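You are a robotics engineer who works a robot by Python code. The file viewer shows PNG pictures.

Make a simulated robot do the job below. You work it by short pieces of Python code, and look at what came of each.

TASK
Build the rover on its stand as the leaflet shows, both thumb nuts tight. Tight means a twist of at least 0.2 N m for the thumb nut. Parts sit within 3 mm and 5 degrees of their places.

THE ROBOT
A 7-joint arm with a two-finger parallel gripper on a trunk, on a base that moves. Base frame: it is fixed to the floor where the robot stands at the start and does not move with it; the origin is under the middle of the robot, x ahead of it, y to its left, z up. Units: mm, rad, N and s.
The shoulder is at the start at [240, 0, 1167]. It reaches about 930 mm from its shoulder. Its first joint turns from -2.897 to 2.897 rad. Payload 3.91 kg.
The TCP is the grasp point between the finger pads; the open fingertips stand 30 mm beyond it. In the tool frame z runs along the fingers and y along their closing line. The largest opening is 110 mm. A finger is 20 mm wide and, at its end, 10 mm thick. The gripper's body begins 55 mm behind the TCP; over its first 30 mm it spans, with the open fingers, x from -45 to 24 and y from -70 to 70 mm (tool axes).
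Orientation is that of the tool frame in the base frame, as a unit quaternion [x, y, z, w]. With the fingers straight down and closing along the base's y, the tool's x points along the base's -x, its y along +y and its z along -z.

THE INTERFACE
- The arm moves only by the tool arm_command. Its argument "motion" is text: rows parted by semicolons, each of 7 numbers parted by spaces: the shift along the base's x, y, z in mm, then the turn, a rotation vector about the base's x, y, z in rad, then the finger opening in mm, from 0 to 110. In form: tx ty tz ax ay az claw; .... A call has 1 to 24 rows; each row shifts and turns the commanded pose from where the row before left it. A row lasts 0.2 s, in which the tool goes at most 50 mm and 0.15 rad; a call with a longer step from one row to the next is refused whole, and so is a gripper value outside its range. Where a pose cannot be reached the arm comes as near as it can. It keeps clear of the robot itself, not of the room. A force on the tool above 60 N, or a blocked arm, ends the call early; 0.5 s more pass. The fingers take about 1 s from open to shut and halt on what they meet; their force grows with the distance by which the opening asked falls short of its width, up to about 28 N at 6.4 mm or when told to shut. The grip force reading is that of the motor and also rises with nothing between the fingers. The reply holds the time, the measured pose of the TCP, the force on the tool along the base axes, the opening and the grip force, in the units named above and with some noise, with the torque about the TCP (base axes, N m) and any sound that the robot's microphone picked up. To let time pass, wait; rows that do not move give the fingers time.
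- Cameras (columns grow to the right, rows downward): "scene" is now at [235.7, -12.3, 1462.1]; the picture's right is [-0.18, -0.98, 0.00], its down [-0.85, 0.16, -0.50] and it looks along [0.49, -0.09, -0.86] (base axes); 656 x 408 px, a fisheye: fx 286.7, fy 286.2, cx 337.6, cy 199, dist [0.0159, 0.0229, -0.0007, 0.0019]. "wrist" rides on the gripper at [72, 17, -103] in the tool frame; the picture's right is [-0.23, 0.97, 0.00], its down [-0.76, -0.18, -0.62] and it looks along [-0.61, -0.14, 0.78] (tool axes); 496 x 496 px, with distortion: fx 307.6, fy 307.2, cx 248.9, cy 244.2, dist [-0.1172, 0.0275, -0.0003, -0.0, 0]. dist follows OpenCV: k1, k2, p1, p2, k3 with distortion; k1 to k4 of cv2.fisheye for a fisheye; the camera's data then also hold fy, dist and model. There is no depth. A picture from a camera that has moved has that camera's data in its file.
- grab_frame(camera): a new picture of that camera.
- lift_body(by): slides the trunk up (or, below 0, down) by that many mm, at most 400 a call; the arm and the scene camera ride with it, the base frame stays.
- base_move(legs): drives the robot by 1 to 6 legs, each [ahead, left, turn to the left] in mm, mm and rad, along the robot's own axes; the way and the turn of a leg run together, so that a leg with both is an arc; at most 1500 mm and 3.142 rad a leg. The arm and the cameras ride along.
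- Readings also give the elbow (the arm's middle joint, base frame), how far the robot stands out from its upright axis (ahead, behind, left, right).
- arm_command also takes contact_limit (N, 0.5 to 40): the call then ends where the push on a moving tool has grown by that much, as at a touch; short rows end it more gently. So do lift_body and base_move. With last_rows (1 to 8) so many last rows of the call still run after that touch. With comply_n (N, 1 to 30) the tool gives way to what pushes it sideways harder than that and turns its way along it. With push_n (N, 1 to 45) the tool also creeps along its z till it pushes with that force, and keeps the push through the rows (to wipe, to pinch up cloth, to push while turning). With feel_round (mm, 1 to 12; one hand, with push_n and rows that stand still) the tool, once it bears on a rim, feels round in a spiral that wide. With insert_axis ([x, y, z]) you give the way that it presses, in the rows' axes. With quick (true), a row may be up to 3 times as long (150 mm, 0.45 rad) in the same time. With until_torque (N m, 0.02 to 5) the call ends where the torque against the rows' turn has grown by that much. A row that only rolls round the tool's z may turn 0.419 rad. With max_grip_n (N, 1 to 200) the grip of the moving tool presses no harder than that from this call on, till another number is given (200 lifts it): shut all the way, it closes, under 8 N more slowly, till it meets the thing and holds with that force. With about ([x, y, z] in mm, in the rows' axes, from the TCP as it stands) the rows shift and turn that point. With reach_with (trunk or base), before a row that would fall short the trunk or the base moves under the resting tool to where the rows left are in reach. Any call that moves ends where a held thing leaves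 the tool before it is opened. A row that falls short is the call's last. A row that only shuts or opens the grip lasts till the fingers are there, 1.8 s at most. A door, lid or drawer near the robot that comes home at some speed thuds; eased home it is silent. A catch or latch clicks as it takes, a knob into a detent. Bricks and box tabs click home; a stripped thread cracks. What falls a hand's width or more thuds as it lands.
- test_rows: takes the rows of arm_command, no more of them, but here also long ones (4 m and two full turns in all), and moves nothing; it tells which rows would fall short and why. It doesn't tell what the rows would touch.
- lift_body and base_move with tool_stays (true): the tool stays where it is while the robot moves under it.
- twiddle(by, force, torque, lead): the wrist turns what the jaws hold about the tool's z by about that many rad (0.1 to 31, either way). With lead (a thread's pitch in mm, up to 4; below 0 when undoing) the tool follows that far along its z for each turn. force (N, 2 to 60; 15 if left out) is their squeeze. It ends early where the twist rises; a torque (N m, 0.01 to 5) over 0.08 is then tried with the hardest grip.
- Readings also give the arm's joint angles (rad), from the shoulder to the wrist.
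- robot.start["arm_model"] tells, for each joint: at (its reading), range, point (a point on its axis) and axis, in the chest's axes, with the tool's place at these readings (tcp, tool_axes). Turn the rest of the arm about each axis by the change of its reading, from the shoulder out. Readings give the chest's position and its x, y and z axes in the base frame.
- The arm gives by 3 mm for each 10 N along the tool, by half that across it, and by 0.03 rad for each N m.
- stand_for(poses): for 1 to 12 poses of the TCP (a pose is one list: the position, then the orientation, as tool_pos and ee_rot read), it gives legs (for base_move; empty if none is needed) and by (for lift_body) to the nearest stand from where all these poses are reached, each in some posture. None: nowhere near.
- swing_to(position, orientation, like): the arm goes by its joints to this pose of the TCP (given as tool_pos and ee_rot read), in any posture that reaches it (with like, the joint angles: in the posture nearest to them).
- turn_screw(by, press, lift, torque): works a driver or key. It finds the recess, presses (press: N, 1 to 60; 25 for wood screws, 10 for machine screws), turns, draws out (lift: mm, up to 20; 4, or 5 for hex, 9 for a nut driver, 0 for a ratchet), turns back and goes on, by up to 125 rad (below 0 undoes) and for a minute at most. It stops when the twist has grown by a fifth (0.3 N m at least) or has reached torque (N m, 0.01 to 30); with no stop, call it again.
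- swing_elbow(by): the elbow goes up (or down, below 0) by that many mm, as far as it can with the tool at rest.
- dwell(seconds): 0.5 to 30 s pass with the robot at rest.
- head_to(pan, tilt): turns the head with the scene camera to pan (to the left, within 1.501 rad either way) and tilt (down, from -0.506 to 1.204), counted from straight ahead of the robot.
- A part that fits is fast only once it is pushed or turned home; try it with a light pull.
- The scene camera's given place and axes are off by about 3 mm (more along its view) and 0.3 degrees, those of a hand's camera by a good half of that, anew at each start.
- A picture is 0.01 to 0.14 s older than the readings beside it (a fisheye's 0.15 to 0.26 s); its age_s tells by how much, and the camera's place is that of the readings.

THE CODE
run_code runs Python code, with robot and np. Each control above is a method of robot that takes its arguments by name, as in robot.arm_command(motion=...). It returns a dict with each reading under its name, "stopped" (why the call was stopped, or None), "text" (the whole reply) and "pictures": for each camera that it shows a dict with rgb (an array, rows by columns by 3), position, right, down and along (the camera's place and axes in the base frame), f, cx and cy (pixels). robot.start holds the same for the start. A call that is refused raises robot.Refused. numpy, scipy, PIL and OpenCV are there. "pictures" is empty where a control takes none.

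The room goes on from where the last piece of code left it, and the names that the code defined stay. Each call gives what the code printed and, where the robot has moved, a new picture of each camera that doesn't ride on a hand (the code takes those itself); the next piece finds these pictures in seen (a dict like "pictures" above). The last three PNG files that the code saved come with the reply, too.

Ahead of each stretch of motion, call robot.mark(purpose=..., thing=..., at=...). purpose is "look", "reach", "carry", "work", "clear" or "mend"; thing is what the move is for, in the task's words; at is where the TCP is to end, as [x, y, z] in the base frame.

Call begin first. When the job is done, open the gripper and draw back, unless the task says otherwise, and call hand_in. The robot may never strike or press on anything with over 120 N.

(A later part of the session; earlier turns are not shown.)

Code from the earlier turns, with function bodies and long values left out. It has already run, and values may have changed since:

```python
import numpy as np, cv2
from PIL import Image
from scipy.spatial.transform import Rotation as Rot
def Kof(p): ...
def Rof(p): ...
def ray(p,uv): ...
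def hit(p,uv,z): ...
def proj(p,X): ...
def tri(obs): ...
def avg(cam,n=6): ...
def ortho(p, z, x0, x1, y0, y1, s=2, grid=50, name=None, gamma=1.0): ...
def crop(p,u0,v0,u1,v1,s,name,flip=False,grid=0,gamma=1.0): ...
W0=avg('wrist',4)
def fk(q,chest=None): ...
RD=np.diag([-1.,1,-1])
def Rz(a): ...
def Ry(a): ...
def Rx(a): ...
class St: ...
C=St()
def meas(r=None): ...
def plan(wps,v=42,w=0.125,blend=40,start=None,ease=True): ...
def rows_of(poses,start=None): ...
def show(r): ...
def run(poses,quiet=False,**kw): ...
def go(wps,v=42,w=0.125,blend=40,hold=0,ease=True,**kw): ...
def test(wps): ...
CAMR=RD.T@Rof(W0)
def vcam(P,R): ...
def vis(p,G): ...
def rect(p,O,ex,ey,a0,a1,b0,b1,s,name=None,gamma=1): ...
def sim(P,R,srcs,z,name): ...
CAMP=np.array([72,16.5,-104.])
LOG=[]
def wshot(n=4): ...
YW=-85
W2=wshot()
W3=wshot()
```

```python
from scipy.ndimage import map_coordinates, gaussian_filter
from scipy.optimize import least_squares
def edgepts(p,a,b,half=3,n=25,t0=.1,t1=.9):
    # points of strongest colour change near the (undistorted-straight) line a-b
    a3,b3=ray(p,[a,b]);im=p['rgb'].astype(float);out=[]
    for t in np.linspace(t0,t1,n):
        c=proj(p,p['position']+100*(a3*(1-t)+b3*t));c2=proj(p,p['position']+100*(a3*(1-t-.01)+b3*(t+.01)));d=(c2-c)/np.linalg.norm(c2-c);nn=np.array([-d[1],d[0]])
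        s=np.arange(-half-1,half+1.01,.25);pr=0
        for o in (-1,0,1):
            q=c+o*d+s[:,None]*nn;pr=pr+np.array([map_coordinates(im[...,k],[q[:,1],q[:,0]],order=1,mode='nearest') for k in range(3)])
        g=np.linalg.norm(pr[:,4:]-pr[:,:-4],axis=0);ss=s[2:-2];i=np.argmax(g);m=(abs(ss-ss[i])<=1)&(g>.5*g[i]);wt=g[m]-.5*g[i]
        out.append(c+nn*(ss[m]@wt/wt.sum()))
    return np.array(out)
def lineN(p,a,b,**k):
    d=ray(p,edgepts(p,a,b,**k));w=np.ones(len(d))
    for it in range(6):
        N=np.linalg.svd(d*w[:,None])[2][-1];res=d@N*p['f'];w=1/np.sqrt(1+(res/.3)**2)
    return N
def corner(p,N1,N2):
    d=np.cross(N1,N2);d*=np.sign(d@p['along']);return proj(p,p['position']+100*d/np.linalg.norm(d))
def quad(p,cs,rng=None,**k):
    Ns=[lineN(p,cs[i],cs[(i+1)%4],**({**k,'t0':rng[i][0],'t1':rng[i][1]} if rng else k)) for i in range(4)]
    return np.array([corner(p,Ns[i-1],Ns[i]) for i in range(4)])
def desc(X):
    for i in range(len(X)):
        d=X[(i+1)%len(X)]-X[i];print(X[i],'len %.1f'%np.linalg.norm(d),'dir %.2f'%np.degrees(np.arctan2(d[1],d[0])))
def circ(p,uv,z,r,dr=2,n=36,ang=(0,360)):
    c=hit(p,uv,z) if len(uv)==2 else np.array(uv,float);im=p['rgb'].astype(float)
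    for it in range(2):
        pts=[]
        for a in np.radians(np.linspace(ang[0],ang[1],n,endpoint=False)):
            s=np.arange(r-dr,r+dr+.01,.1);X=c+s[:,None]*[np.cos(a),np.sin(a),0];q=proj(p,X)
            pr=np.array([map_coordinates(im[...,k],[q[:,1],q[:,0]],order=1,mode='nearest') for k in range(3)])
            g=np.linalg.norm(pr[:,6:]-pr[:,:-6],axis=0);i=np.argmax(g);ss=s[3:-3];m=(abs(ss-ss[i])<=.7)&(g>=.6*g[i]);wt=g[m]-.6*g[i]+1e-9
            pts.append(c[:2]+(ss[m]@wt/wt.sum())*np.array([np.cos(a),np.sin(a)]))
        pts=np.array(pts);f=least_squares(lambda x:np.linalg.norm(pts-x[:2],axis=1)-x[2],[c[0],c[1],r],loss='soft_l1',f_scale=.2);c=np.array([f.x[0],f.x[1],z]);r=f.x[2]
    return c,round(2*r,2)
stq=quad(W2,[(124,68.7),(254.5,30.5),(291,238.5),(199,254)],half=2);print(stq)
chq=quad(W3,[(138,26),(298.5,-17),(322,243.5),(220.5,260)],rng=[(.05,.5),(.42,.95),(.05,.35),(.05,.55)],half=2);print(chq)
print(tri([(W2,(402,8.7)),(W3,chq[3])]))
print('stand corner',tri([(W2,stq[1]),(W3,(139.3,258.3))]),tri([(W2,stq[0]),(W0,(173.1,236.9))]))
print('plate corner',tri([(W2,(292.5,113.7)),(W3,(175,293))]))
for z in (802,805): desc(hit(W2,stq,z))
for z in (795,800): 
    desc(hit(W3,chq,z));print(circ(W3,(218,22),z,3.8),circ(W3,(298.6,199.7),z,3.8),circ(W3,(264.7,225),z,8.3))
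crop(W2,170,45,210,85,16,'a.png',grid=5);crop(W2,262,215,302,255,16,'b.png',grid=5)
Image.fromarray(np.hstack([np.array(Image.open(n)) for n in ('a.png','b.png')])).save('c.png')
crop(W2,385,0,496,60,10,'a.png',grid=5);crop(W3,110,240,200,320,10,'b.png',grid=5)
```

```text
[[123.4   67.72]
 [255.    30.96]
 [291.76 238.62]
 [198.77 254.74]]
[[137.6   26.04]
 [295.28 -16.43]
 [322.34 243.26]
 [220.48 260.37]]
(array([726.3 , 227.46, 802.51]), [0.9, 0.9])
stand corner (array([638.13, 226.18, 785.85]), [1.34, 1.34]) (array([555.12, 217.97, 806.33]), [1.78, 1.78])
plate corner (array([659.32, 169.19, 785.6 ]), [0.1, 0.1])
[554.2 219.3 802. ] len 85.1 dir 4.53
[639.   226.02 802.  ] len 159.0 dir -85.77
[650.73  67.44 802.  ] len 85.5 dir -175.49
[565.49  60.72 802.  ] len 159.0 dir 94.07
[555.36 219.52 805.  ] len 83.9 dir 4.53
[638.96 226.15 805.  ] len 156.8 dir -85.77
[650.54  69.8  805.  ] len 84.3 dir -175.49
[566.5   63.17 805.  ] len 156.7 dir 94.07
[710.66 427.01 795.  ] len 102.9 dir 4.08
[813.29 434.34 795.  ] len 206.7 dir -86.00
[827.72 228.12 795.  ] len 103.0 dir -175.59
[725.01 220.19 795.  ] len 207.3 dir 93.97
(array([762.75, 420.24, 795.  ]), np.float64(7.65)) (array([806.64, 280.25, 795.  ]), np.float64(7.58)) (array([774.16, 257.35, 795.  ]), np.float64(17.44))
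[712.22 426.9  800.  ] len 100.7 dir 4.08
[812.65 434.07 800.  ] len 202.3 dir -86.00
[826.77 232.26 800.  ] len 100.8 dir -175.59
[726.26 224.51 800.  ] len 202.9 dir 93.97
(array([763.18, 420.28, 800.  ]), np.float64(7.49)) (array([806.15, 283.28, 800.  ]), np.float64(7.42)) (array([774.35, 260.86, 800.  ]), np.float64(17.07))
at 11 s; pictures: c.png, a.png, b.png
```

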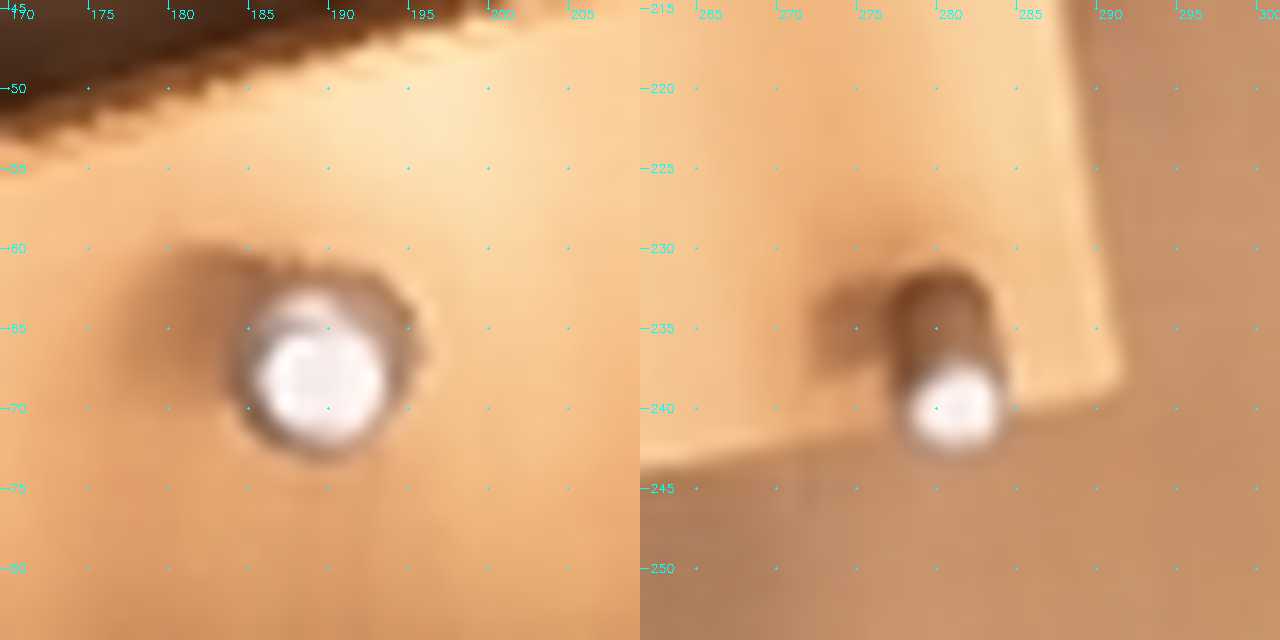

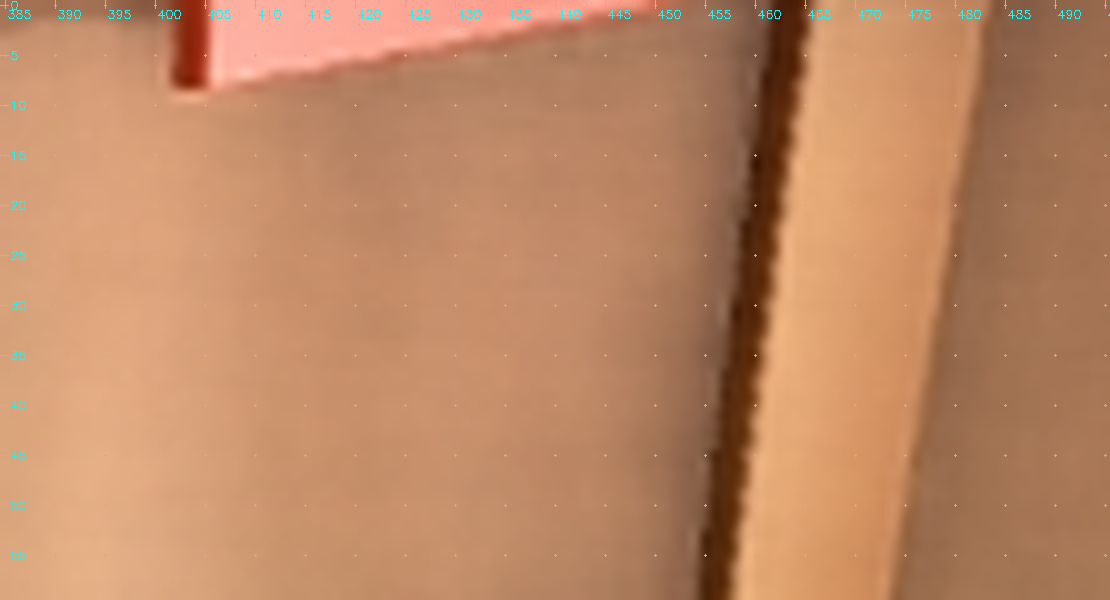

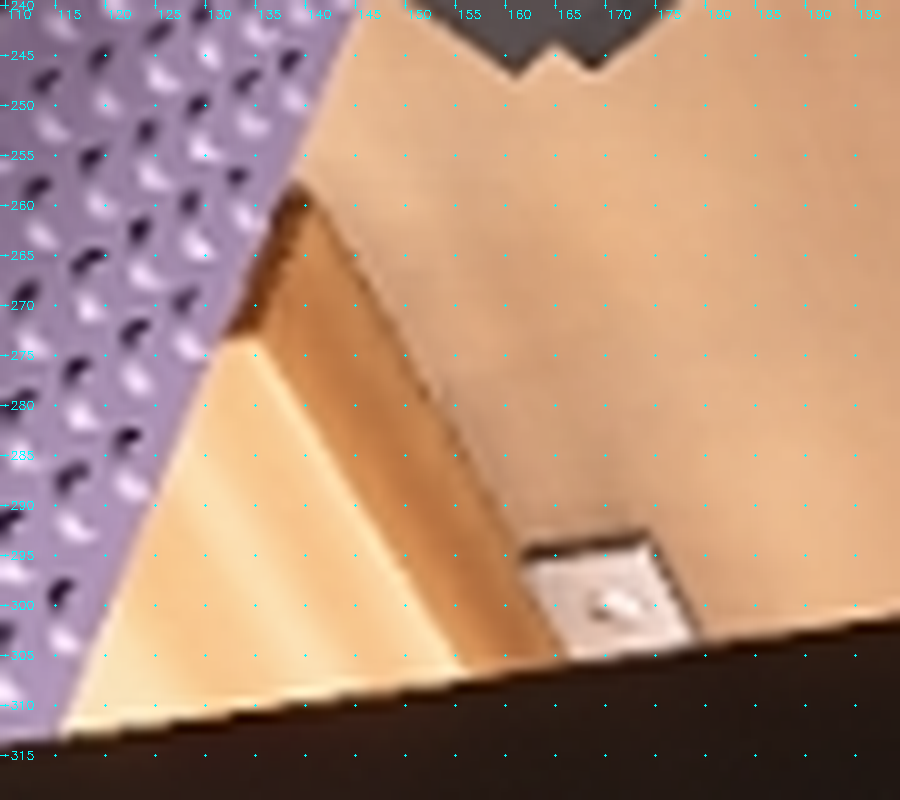

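```python
print('chassis',tri([(W2,(405.2,8.7)),(W3,chq[3])]),tri([(W2,(401.8,8.7)),(W3,proj(W3,hit(W3,chq[3],803)-[0,0,4]))]))
print('stand',tri([(W2,stq[1]+[0,.5]),(W3,(135.3,273))]))
print('plate',tri([(W2,(292.5,114.7)),(W3,(174.5,294))]))
for zs in (806,809,812):
    X=hit(W2,stq,zs);desc(X)
    b2=hit(W2,(280.2,234.3),zs);h=[(np.linalg.norm((hit(W2,(281.2,240.2),zs+k)-b2)[:2]),k) for k in np.arange(3,14,.5)];hp=min(h)[1]
    p1=hit(W2,(189.5,68.1),zs+hp);p2=hit(W2,(281.2,240.2),zs+hp);d=p2-p1
    print(zs,'pin h',hp,p1,p2,np.linalg.norm(d),np.degrees(np.arctan2(d[1],d[0])))
for z in (801,803,805):
    h1=circ(W3,(218,22),z,3.8)[0];h2=circ(W3,(298.6,199.7),z,3.8)[0];d=h2-h1;print(z,h1,h2,np.linalg.norm(d),np.degrees(np.arctan2(d[1],d[0])));desc(hit(W3,chq,z))
```

```text
chassis (array([727.07, 227.79, 803.64]), [0.15, 0.15]) (array([726.93, 227.74, 799.44]), [0.29, 0.29])
stand (array([638.83, 226.06, 807.67]), [0.09, 0.09])
plate (array([659.03, 168.98, 787.04]), [0.03, 0.03])
[555.75 219.6  806.  ] len 83.5 dir 4.53
[638.95 226.19 806.  ] len 156.0 dir -85.77
[650.47  70.58 806.  ] len 83.9 dir -175.49
[566.83  63.99 806.  ] len 156.0 dir 94.07
806 pin h 8.0 [598.03 213.04 814.  ] [641.14  76.44 814.  ] 143.231699152761 -72.48357538780768
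[556.91 219.82 809.  ] len 82.3 dir 4.53
[638.92 226.32 809.  ] len 153.8 dir -85.77
[650.27  72.94 809.  ] len 82.7 dir -175.49
[567.83  66.45 809.  ] len 153.8 dir 94.07
809 pin h 8.0 [598.61 213.36 817.  ] [641.07  78.81 817.  ] 141.09603763457864 -72.48357538780769
[558.07 220.04 812.  ] len 81.1 dir 4.53
[638.89 226.45 812.  ] len 151.6 dir -85.77
[650.07  75.3  812.  ] len 81.5 dir -175.49
[568.83  68.9  812.  ] len 151.5 dir 94.07
812 pin h 8.0 [599.18 213.69 820.  ] [641.01  81.18 820.  ] 138.96037611639633 -72.48357538780765
801 [763.27 420.28 801.  ] [806.05 283.89 801.  ] 142.94768146186962 -72.58924359399033
[712.53 426.88 801.  ] len 100.2 dir 4.08
[812.52 434.01 801.  ] len 201.4 dir -86.00
[826.58 233.09 801.  ] len 100.4 dir -175.59
[726.51 225.37 801.  ] len 202.0 dir 93.97
803 [763.45 420.3  803.  ] [805.85 285.1  803.  ] 141.69149659209714 -72.58920047265873
[713.15 426.83 803.  ] len 99.4 dir 4.08
[812.26 433.91 803.  ] len 199.6 dir -86.00
[826.2  234.75 803.  ] len 99.5 dir -175.59
[727.01 227.1  803.  ] len 200.2 dir 93.97
805 [763.62 420.31 805.  ] [805.65 286.31 805.  ] 140.4368803901336 -72.5891542630043
[713.77 426.79 805.  ] len 98.5 dir 4.08
[812.01 433.8  805.  ] len 197.9 dir -86.00
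[825.82 236.41 805.  ] len 98.6 dir -175.59
[727.51 228.82 805.  ] len 198.4 dir 93.97
at 11 s; pictures: none, as the robot has not moved
```

```python
CAMP=np.array([72.2,17,-103.4])
CAMR=Rot.from_matrix(np.array([RD.T@Rof(W0)]+[p['R'].T@Rof(p) for p in LOG]+[Rot.from_quat([0,1,0,0]).as_matrix().T@Rof(W0)])).mean().as_matrix()
print(CAMR.T*100)
obs=np.array([(133.2,199.5),(149.3,231.3),(366.9,150.3),(366.7,187.7)])
p=vcam([0,0,0],np.eye(3))
d=ray(p,obs)
for z in (26,28,30,32):
    print(z,(p['position']+d*((z-p['position'][2])/d[:,2])[:,None])[:,:2].ravel())
crop(W3,105,185,165,245,12,'a.png',grid=5);crop(W3,350,135,410,195,12,'b.png',grid=5)
Image.fromarray(np.hstack([np.array(Image.open(n)) for n in ('a.png','b.png')])).save('c.png')
import os;os.remove('a.png');os.remove('b.png')
```

```text
[[-22.65  97.4   -0.08]
 [-76.09 -17.75 -62.42]
 [-60.81 -14.08  78.13]]
26 [ 11.74 -55.22  -8.1  -55.47  11.51  56.64  -7.59  56.41]
28 [ 10.81 -56.34  -9.34 -56.59  10.57  57.26  -8.82  57.02]
30 [  9.87 -57.45 -10.58 -57.71   9.63  57.87 -10.05  57.63]
32 [  8.94 -58.57 -11.83 -58.83   8.7   58.48 -11.29  58.24]
at 11 s; pictures: c.png
```

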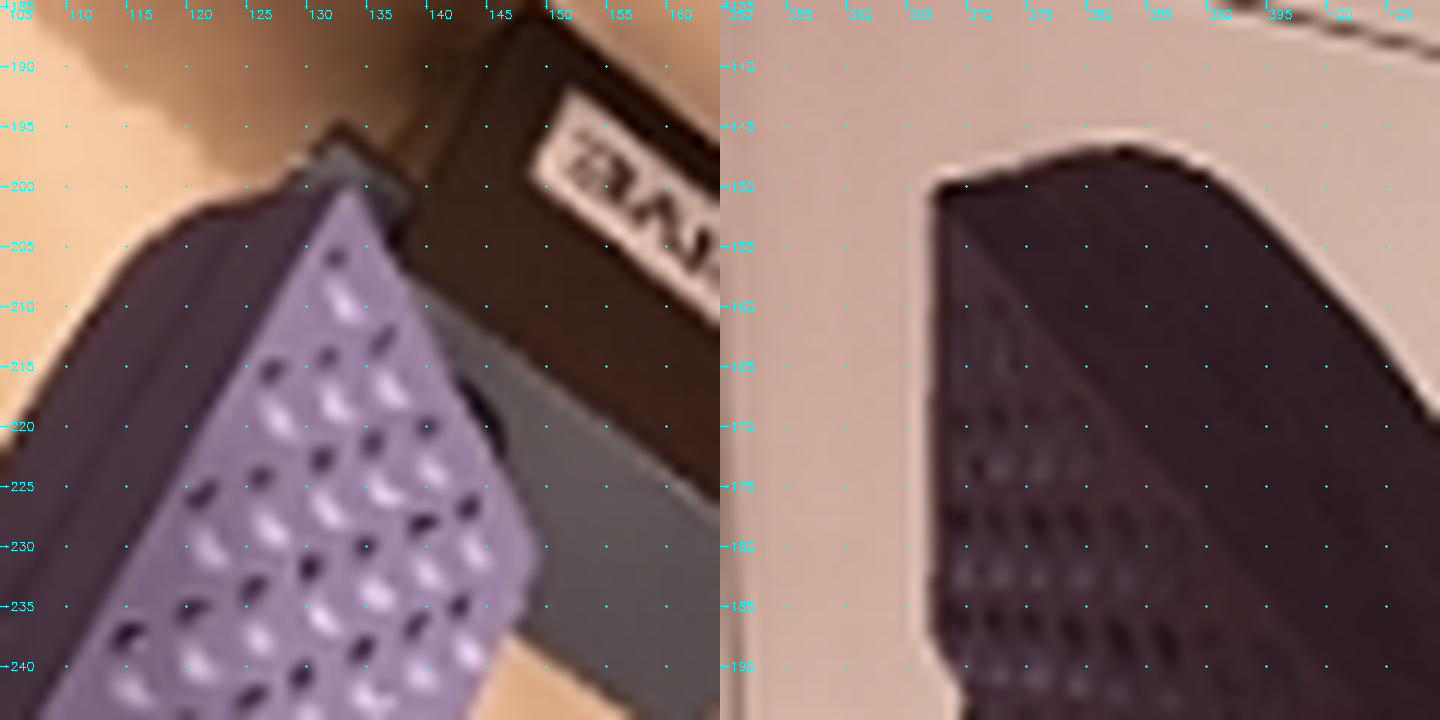

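```python
def tp(p):
    R=Rof(p)@CAMR.T;U,_,Vt=np.linalg.svd(R);R=U@Vt
    return p['position']-R@CAMP,R
C.dP=np.zeros(3);C.dR=np.eye(3)
def wshot(n=4,upd=True):
    p=avg('wrist',n);P,R=meas();p['P']=P;p['R']=R;p['Pc']=C.P.copy();p['Rc']=C.R.copy();p['w']=C.last['width'];LOG.append(p)
    Pt,Rt=tp(p);p['Pt']=Pt;p['Rt']=Rt
    if upd: C.dP=Pt-C.P;C.dR=Rt@C.R.T
    print('true',Pt,'true-cmd',Pt-C.P,np.degrees(Rot.from_matrix(Rt@C.R.T).as_rotvec()),'true-read',Pt-P)
    return p
def T(P,R=None,w=None):
    # command that gives this true pose, from the last offset seen
    return (None if P is None else np.array(P,float)-C.dP,None if R is None else C.dR.T@R,w)
def grip(w=0,**kw):
    return run([(C.P.copy(),C.R.copy(),float(w))],**kw)
Pt,Rt=tp(W3);C.dP=Pt-C.P;C.dR=Rt@C.R.T;print(C.dP)
RG=Rz(-85.97)@RD
ex=np.array([np.cos(np.radians(4.03)),np.sin(np.radians(4.03)),0]);ey=np.array([-ex[1],ex[0],0]);ez=np.array([0,0,1.])
cc=hit(W3,chq,803).mean(0);g=cc+ey*6;print(cc,g)
robot.mark(purpose='reach',thing='chassis',at=[g[0],g[1],823])
r=go([T([g[0],g[1],875],RG),T([g[0],g[1],823],RG)],v=30,hold=1)
W4=wshot()
crop(W4,0,0,496,330,3,'w.png',grid=20)
```

```text
[0.39 0.4  0.22]
[769.66 330.65 803.  ] [769.23 336.63 803.  ]
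t 12.3 P [770.7 336.8 823.6] err [1.85 0.57 0.82] rot err [-0.08  0.21  0.07] F [0.7, 0.4, -0.4] T [-0.03, 0.0, -0.01] w 110.0 g 0.1 
  q [0.023, 1.286, -1.527, 1.145, -1.847, 1.496, -0.517] elbow [589.5, 27.1, 1069.1] chest z 1166.2 stopped None
   ["joints allow a turn about the tool's z of: [3.665, -2.443]"]
true [770.74 335.25 823.89] true-cmd [ 1.89 -0.98  1.11] [-0.05  0.24  0.15] true-read [ 0.04 -1.55  0.29]
at 12 s; pictures: scene, w.png
```

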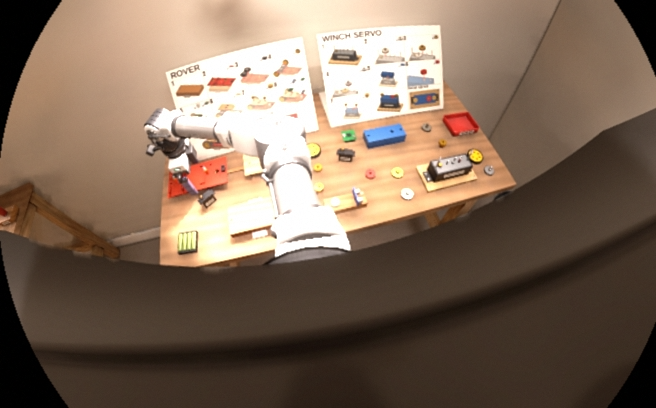

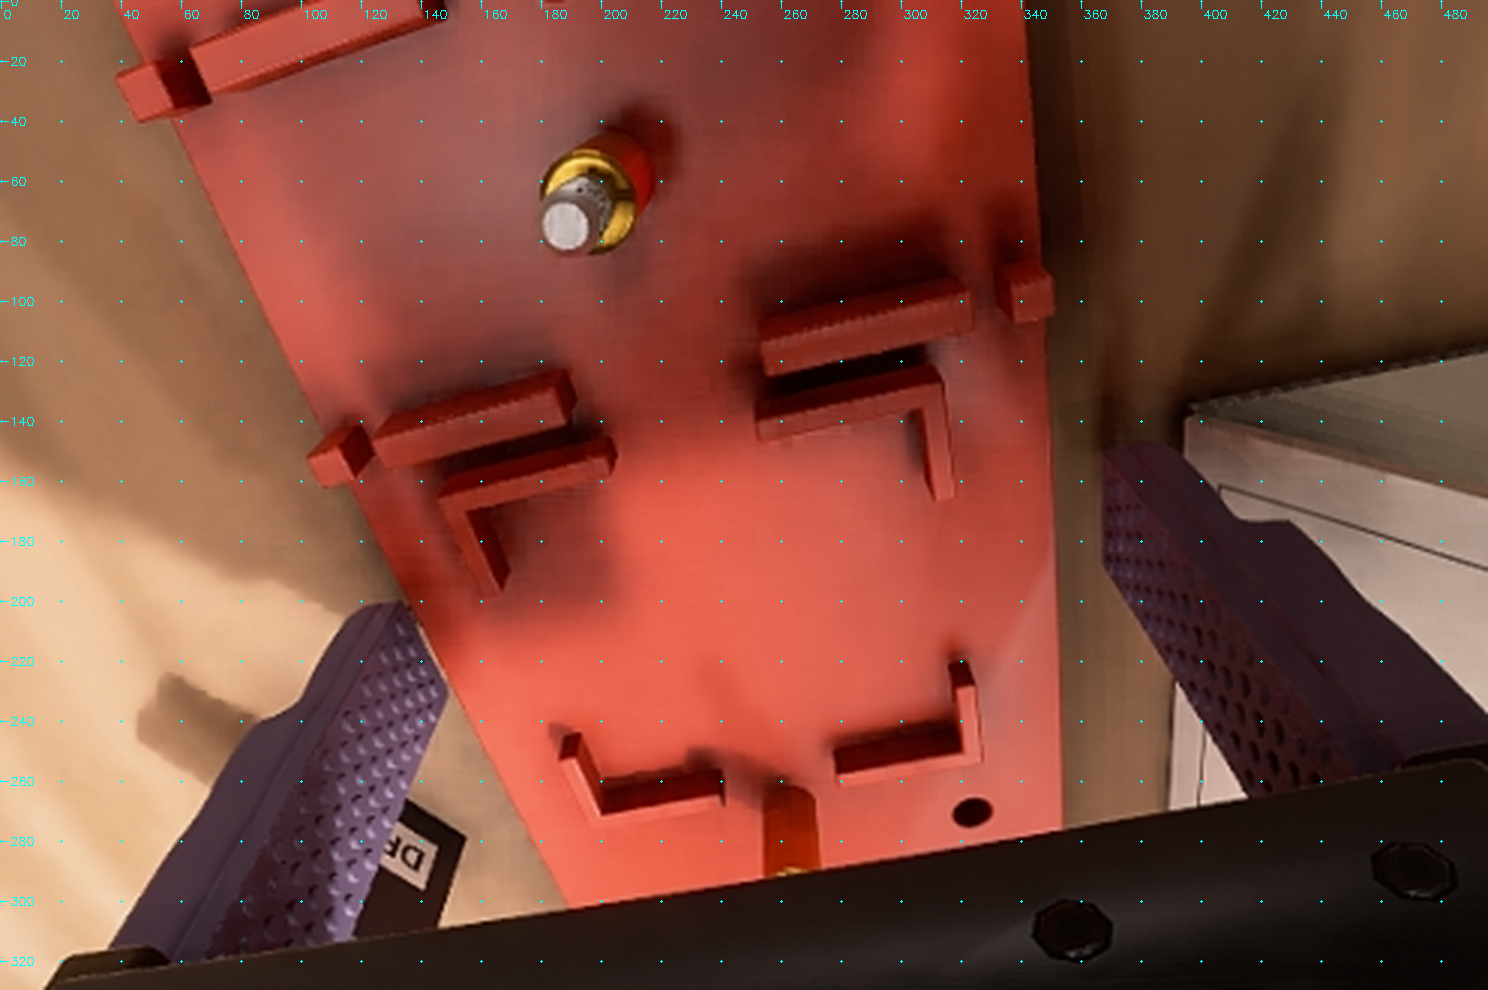

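```python
h2=circ(W4,(323.7,270.3),803,3.7);print(h2, circ(W3,(298.6,199.7),803,3.8))
print(tri([(W4,proj(W4,h2[0])),(W3,proj(W3,circ(W3,(298.6,199.7),803,3.8)[0]))]))
def loc(X,O=None,ax=None):
    O=cc if O is None else O
    return (np.array(X)-O)@np.array(ax or [ex,ey,ez]).T
for a,b in [((57,40),(187,298)),((341.5,5),(353.5,272))]:
    e_=edgepts(W4,a,b,t0=.35 if a[0]<100 else .45,t1=.95,n=8);print(loc(hit(W4,e_,803))[:,0])
X,res=tri([(W4,(188,75.3)),(W3,(223.5,68.3))]);print('rear post top',X,loc(X),res)
ortho(W4,811,705,835,270,435,s=9,grid=10,name='o.png',gamma=.8)
ortho(W3,811,705,835,270,435,s=9,grid=10,name='o2.png',gamma=1.2)
```

```text
(array([805.56, 285.26, 803.  ]), np.float64(7.47)) (array([805.85, 285.1 , 803.  ]), np.float64(7.32))
(array([805.79, 284.78, 802.48]), [0.12, 0.12])
[-50.29 -50.18 -50.17 -50.93 -51.46 -49.93 -49.83 -49.84]
[48.99 48.9  49.05 49.08 49.08 49.16 49.11 49.3 ]
rear post top [766.02 398.53 845.96] [ 1.15 67.97 42.96] [0.24, 0.24]
at 12 s; pictures: o.png, o2.png
```

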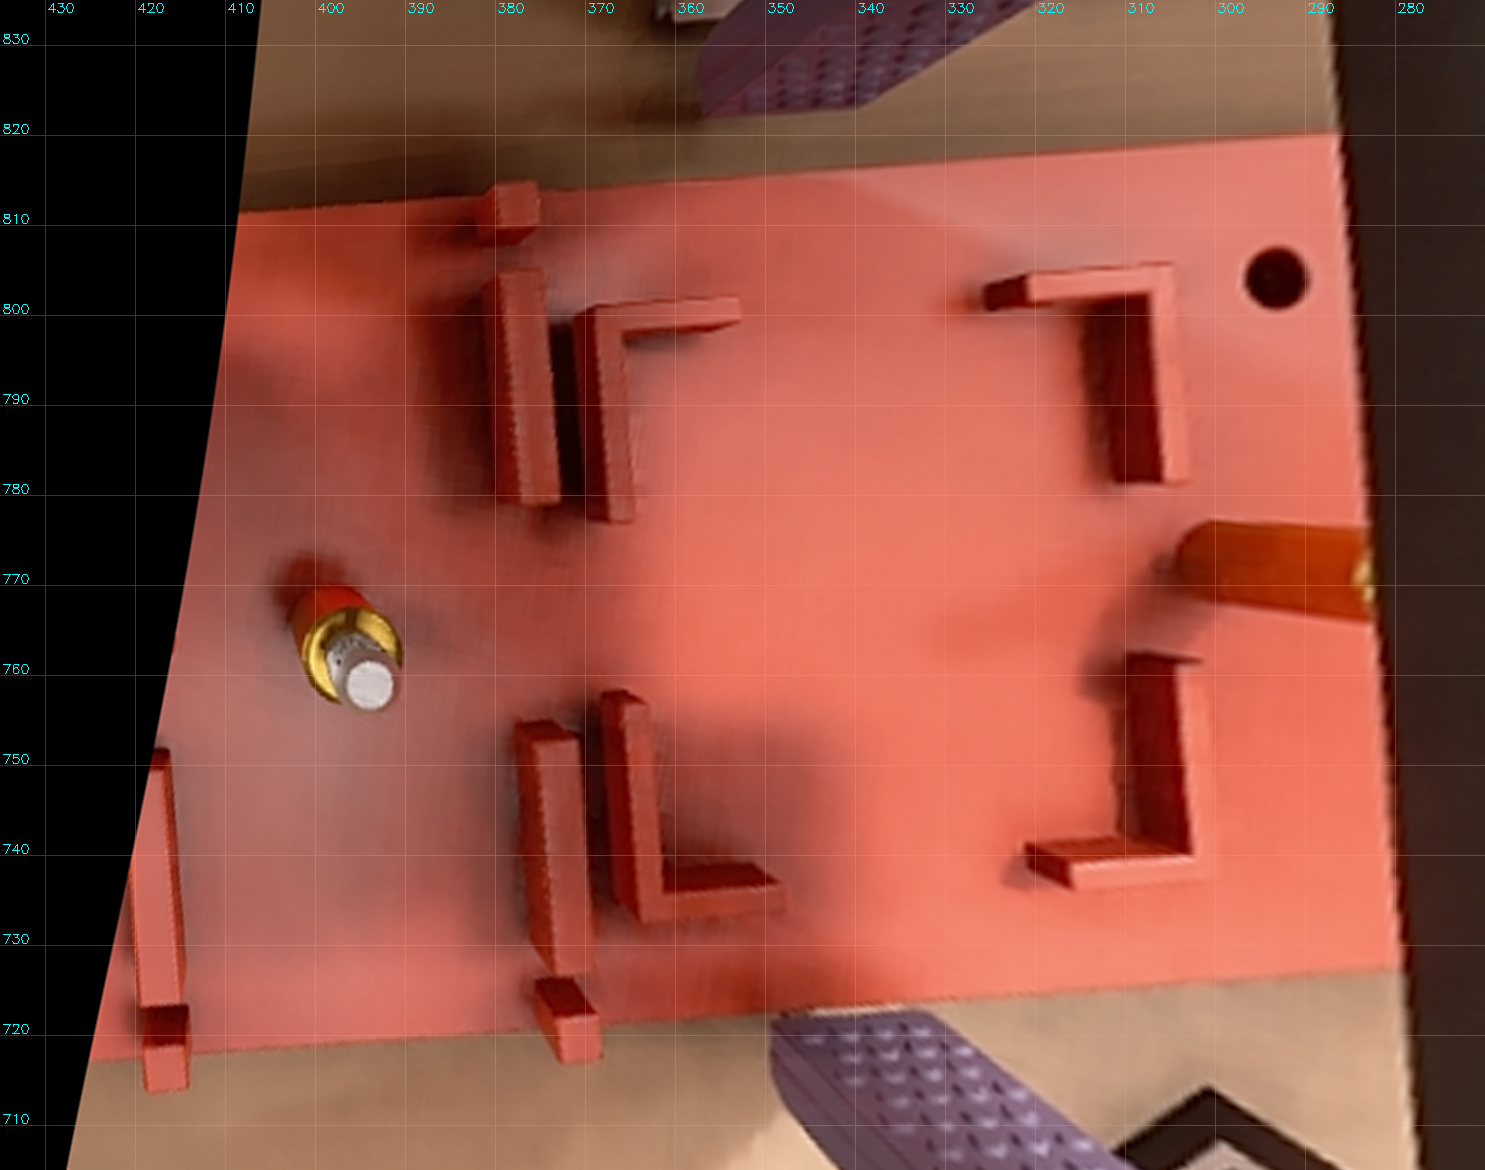

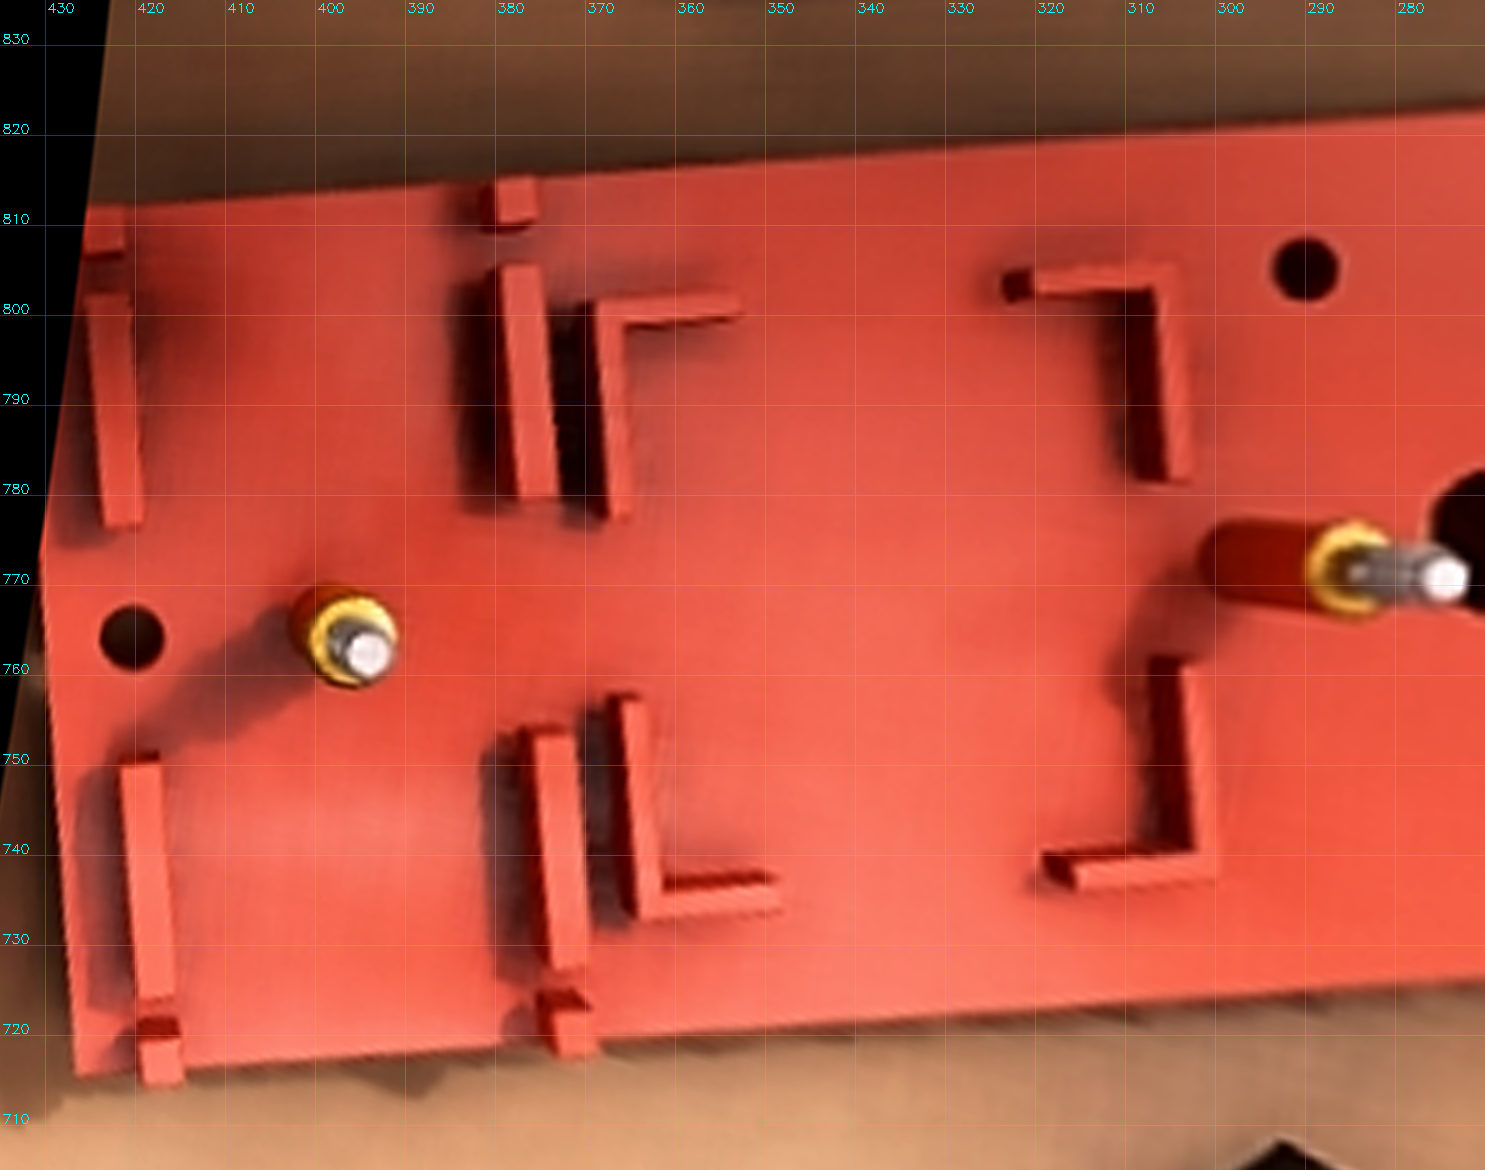

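```python
r=run([(C.P+[-1.2,0,0],C.R.copy(),104.),(C.P+[-1.2,0,0],C.R.copy(),90.)]+[(C.P+[-1.2,0,0],C.R.copy(),90.)]*2)
W5=wshot()
h2=circ(W5,(323.7,270.3),803,3.7);print(h2)
for a,b in [((57,40),(187,298)),((341.5,5),(353.5,272))]:
    e_=edgepts(W5,a,b,t0=.15 if a[0]<100 else .05,t1=.95,n=10,half=4);print(loc(hit(W5,e_,803))[:,0])
crop(W5,0,0,496,330,3,'w.png',grid=20)
```

```text
t 13.6 P [769.3 335.4 823.7] err [ 1.65 -0.83  0.92] rot err [-0.08  0.21  0.07] F [0.6, -0.7, -0.1] T [0.01, 0.08, 0.04] w 99.4 g 26.6 
  q [0.024, 1.286, -1.529, 1.152, -1.847, 1.496, -0.511] elbow [589.5, 27.1, 1069.1] chest z 1166.3 stopped None
   ['mean force: [-0.04, -0.57, 0.2]', "joints allow a turn about the tool's z of: [3.665, -2.443]"]
true [769.53 335.05 823.85] true-cmd [ 1.89 -1.17  1.07] [-0.07  0.37 -0.06] true-read [ 0.23 -0.35  0.15]
(array([806.8 , 285.05, 803.  ]), np.float64(7.58))
[-49.27 -49.23 -49.21 -49.97 -49.11 -49.17 -49.06 -48.99 -48.94 -48.88]
[49.47 49.42 47.64 46.58 47.23 49.74 49.95 50.03 50.09 50.08]
at 14 s; pictures: scene, w.png
```

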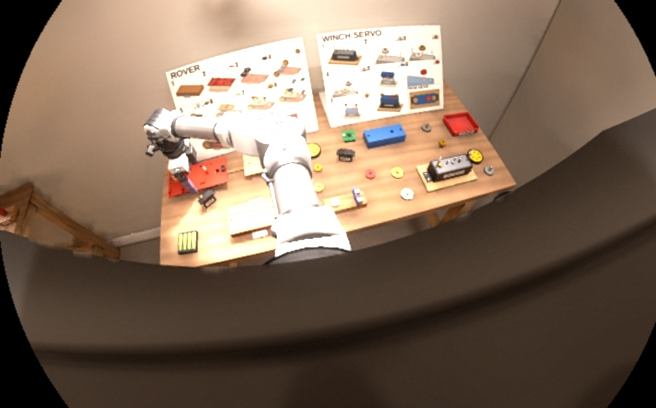

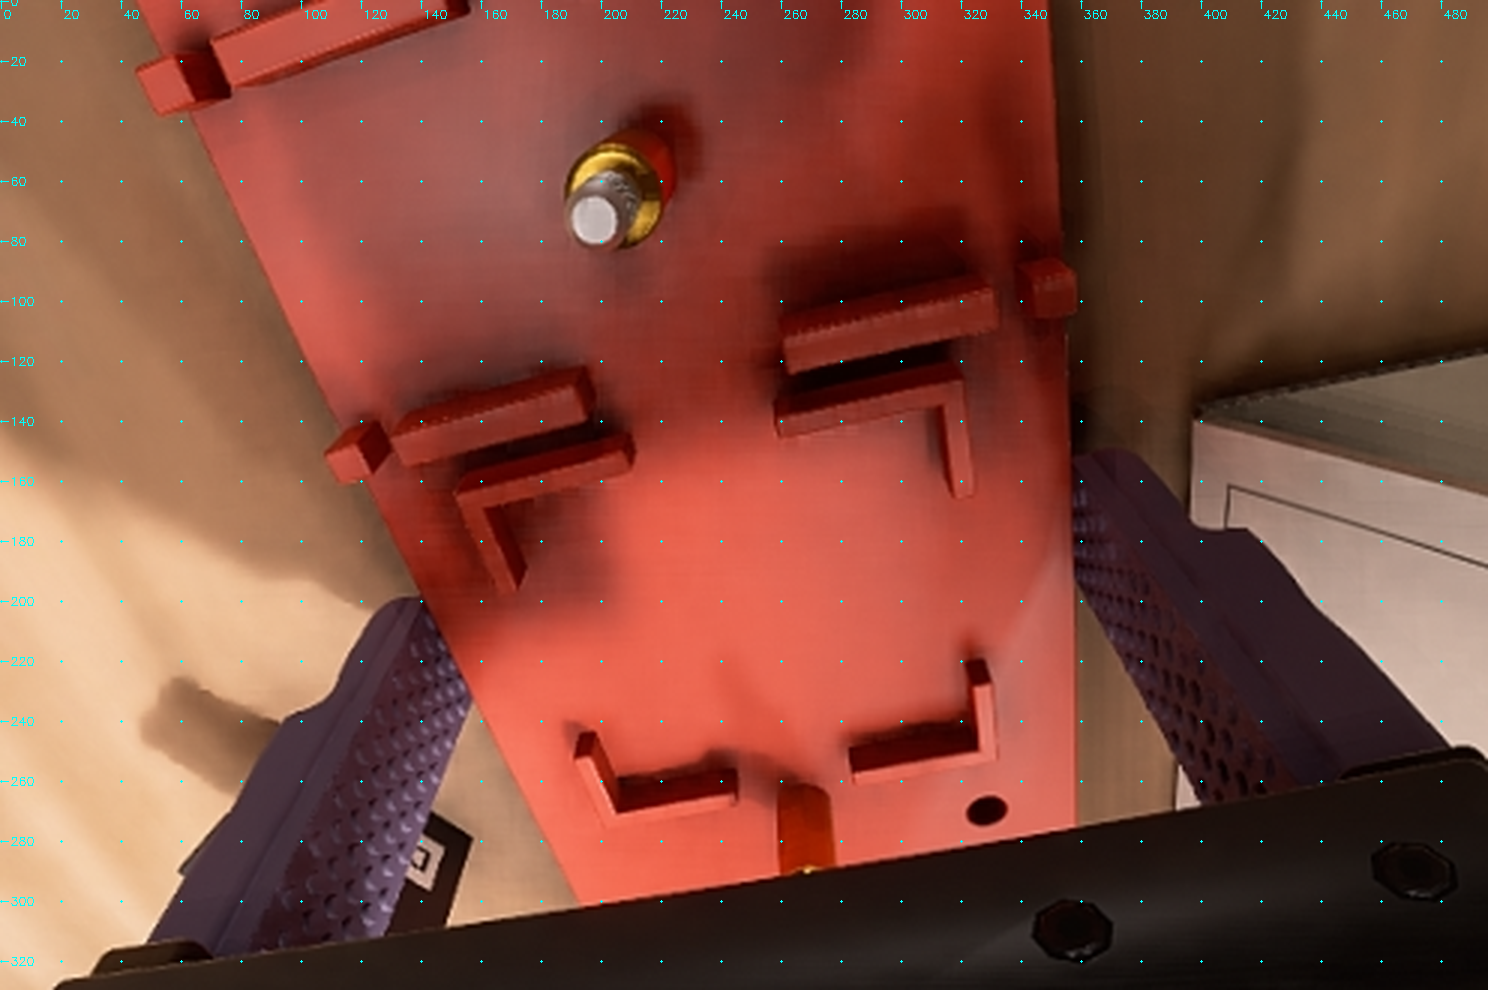

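```python
def totool(p,X): return (np.array(X)-p['Pt'])@p['Rt']
h2w=h2[0].copy()
# chassis axis after the grip, from its two long edges
dirs=[]
for a,b,t0 in [((61,38),(193,298),.55),((350,5),(358.5,272),.55)]:
    N=lineN(W5,a,b,t0=0.02 if a[0]>100 else .05,t1=.98,n=40,half=2);d=np.cross(N,ez);d*=np.sign(d[1]);dirs.append(np.degrees(np.arctan2(d[1],d[0]))-90)
print(dirs)
ya=np.mean(dirs)
d12=Rz(ya-4.03)@np.array([805.85-763.45,285.1-420.3,0]);h1w=h2w-d12
H1,H2=totool(W5,h1w),totool(W5,h2w);print(H1,H2)
pin1=np.array([598.45,213.27,812.2]);pin2=np.array([641.09,78.2,812.2])
dy=np.degrees(np.arctan2(*(pin2-pin1)[1::-1])-np.arctan2(*d12[1::-1]));print(dy)
Rp=Rz(dy)@W5['Rt'];Pp=(pin1+pin2)/2-Rp@(H1+H2)/2;print(Pp)
robot.mark(purpose='carry',thing='chassis',at=Pp.tolist())
r=go([(C.P+[0,0,62],None),T(Pp+[10,12,55],Rp),T(Pp+[0,0,14],Rp)],v=36,blend=25,hold=2)
W6=wshot()
print(Pp+[0,0,14]-W6['Pt'])
crop(W6,0,0,496,330,3,'w.png',grid=20)
```

```text
[np.float64(3.8536439234818403), np.float64(3.766529818250163)]
[85.49  1.45 20.76] [-52.47  33.78  20.75]
0.3282843408629594
[603.54 127.97 833.05]
t 16.5 P [601.8 128.1 846. ] err [ 0.15 -1.04  0.02] rot err [ 0.    0.13 -0.26] F [0.4, -0.4, -1.7] T [0.02, -0.01, 0.02] w 99.4 g 26.1 
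  q [0.799, 1.243, -1.738, 2.161, -1.934, 1.618, -0.262] elbow [499.5, -219.1, 1046.1] chest z 1168.7 stopped None
   ['mean force: [0.71, -0.15, -2.29]', "joints allow a turn about the tool's z of: [3.491, -2.793]"]
true [602.22 129.26 845.5 ] true-cmd [ 0.57  0.12 -0.48] [ 0.17  0.21 -0.24] true-read [ 0.42  1.16 -0.5 ]
[ 1.32 -1.29  1.54]
at 17 s; pictures: scene, w.png
```

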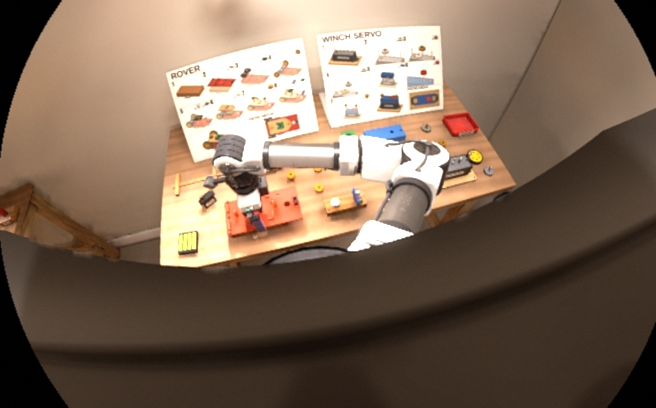

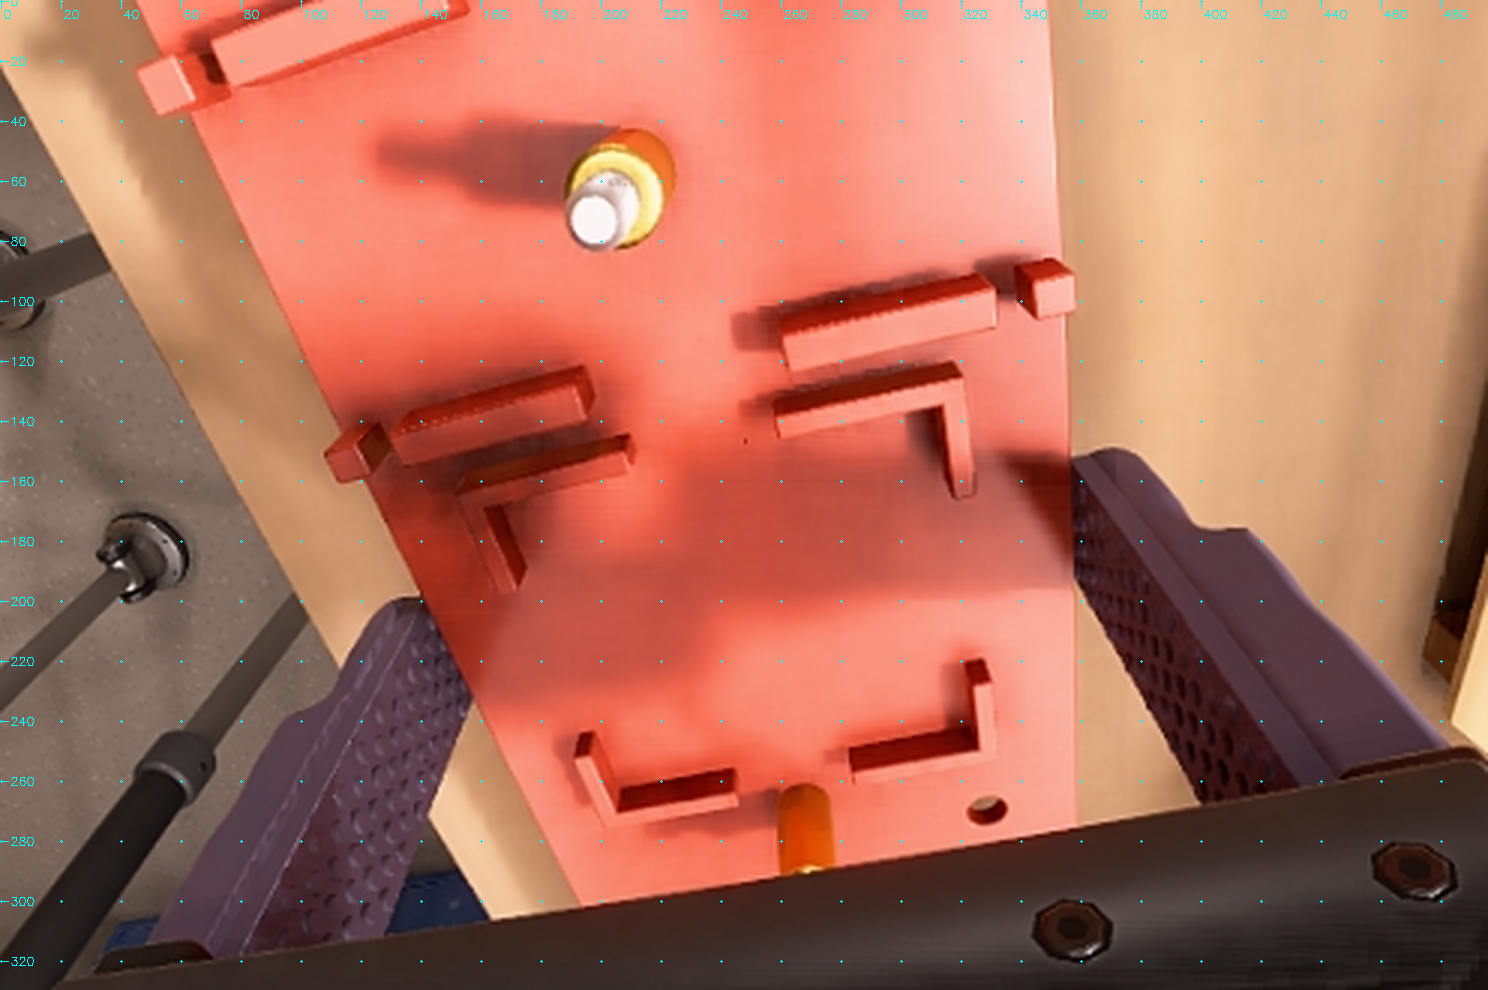

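```python
r=go([T(Pp+[0,0,10],Rp),T(Pp+[0,0,-2],Rp)],v=2.5,blend=0,ease=False,contact_limit=8)
W7=wshot(upd=False)
print(Pp-W7['Pt'])
crop(W7,0,0,496,330,3,'w.png',grid=20)
```

```text
t 18.3 P [603.5 127.5 834.8] err [ 0.53 -0.35  3.28] rot err [ 0.16  0.04 -0.03] F [-0.6, -1.1, 1.8] T [-0.11, 0.21, 0.03] w 99.4 g 26.2 
  q [0.799, 1.234, -1.766, 2.142, -1.955, 1.597, -0.279] elbow [498.3, -216.4, 1042.1] chest z 1168.8 stopped None
   ["joints allow a turn about the tool's z of: [3.491, -2.793]"]
true [605.09 127.78 834.06] true-cmd [ 2.11 -0.08  2.54] [ 0.3   0.09 -0.07] true-read [ 1.59  0.28 -0.74]
[-1.54  0.19 -1.02]
at 18 s; pictures: scene, w.png
```

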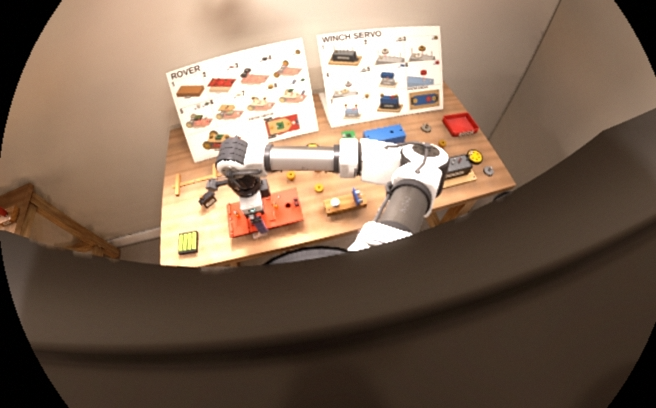

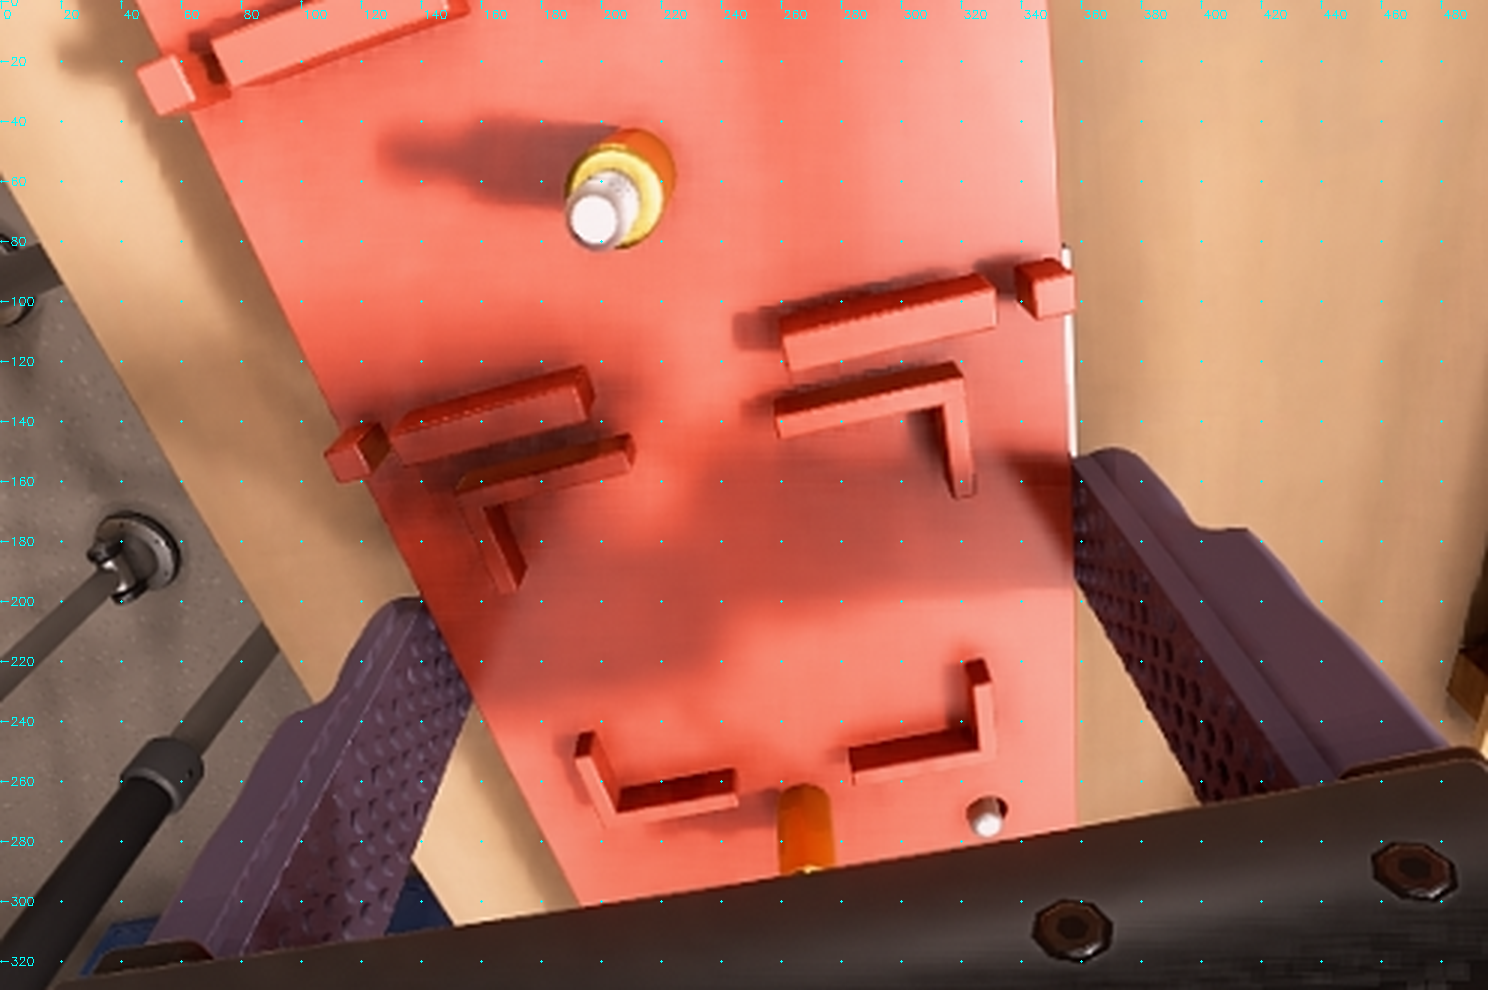

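```python
robot.mark(purpose='work',thing='chassis',at=Pp.tolist())
r=go([(C.P+[-.5,0,-3.5],None)],v=2,ease=False,hold=3)
W8=wshot(upd=False)
print(circ(W8,(197.5,73),812.2+43,2.5,dr=1))
```

```text
t 19.4 P [603.5 127.6 834.7] err [ 1.03 -0.25  6.68] rot err [ 0.16  0.04 -0.03] F [1.9, 1.1, 7.4] T [0.05, 0.27, -0.04] w 99.4 g 26.9 
  q [0.799, 1.234, -1.766, 2.142, -1.955, 1.595, -0.279] elbow [498.3, -216.4, 1042.1] chest z 1168.8 stopped None
   ['mean force: [-0.48, -0.7, 7.66]', "joints allow a turn about the tool's z of: [3.491, -2.793]"]
true [605.09 127.84 834.02] true-cmd [ 2.62 -0.02  6.  ] [ 0.33  0.08 -0.08] true-read [ 1.59  0.24 -0.68]
(array([602.36, 190.83, 855.2 ]), np.float64(3.65))
at 19 s; pictures: scene
```

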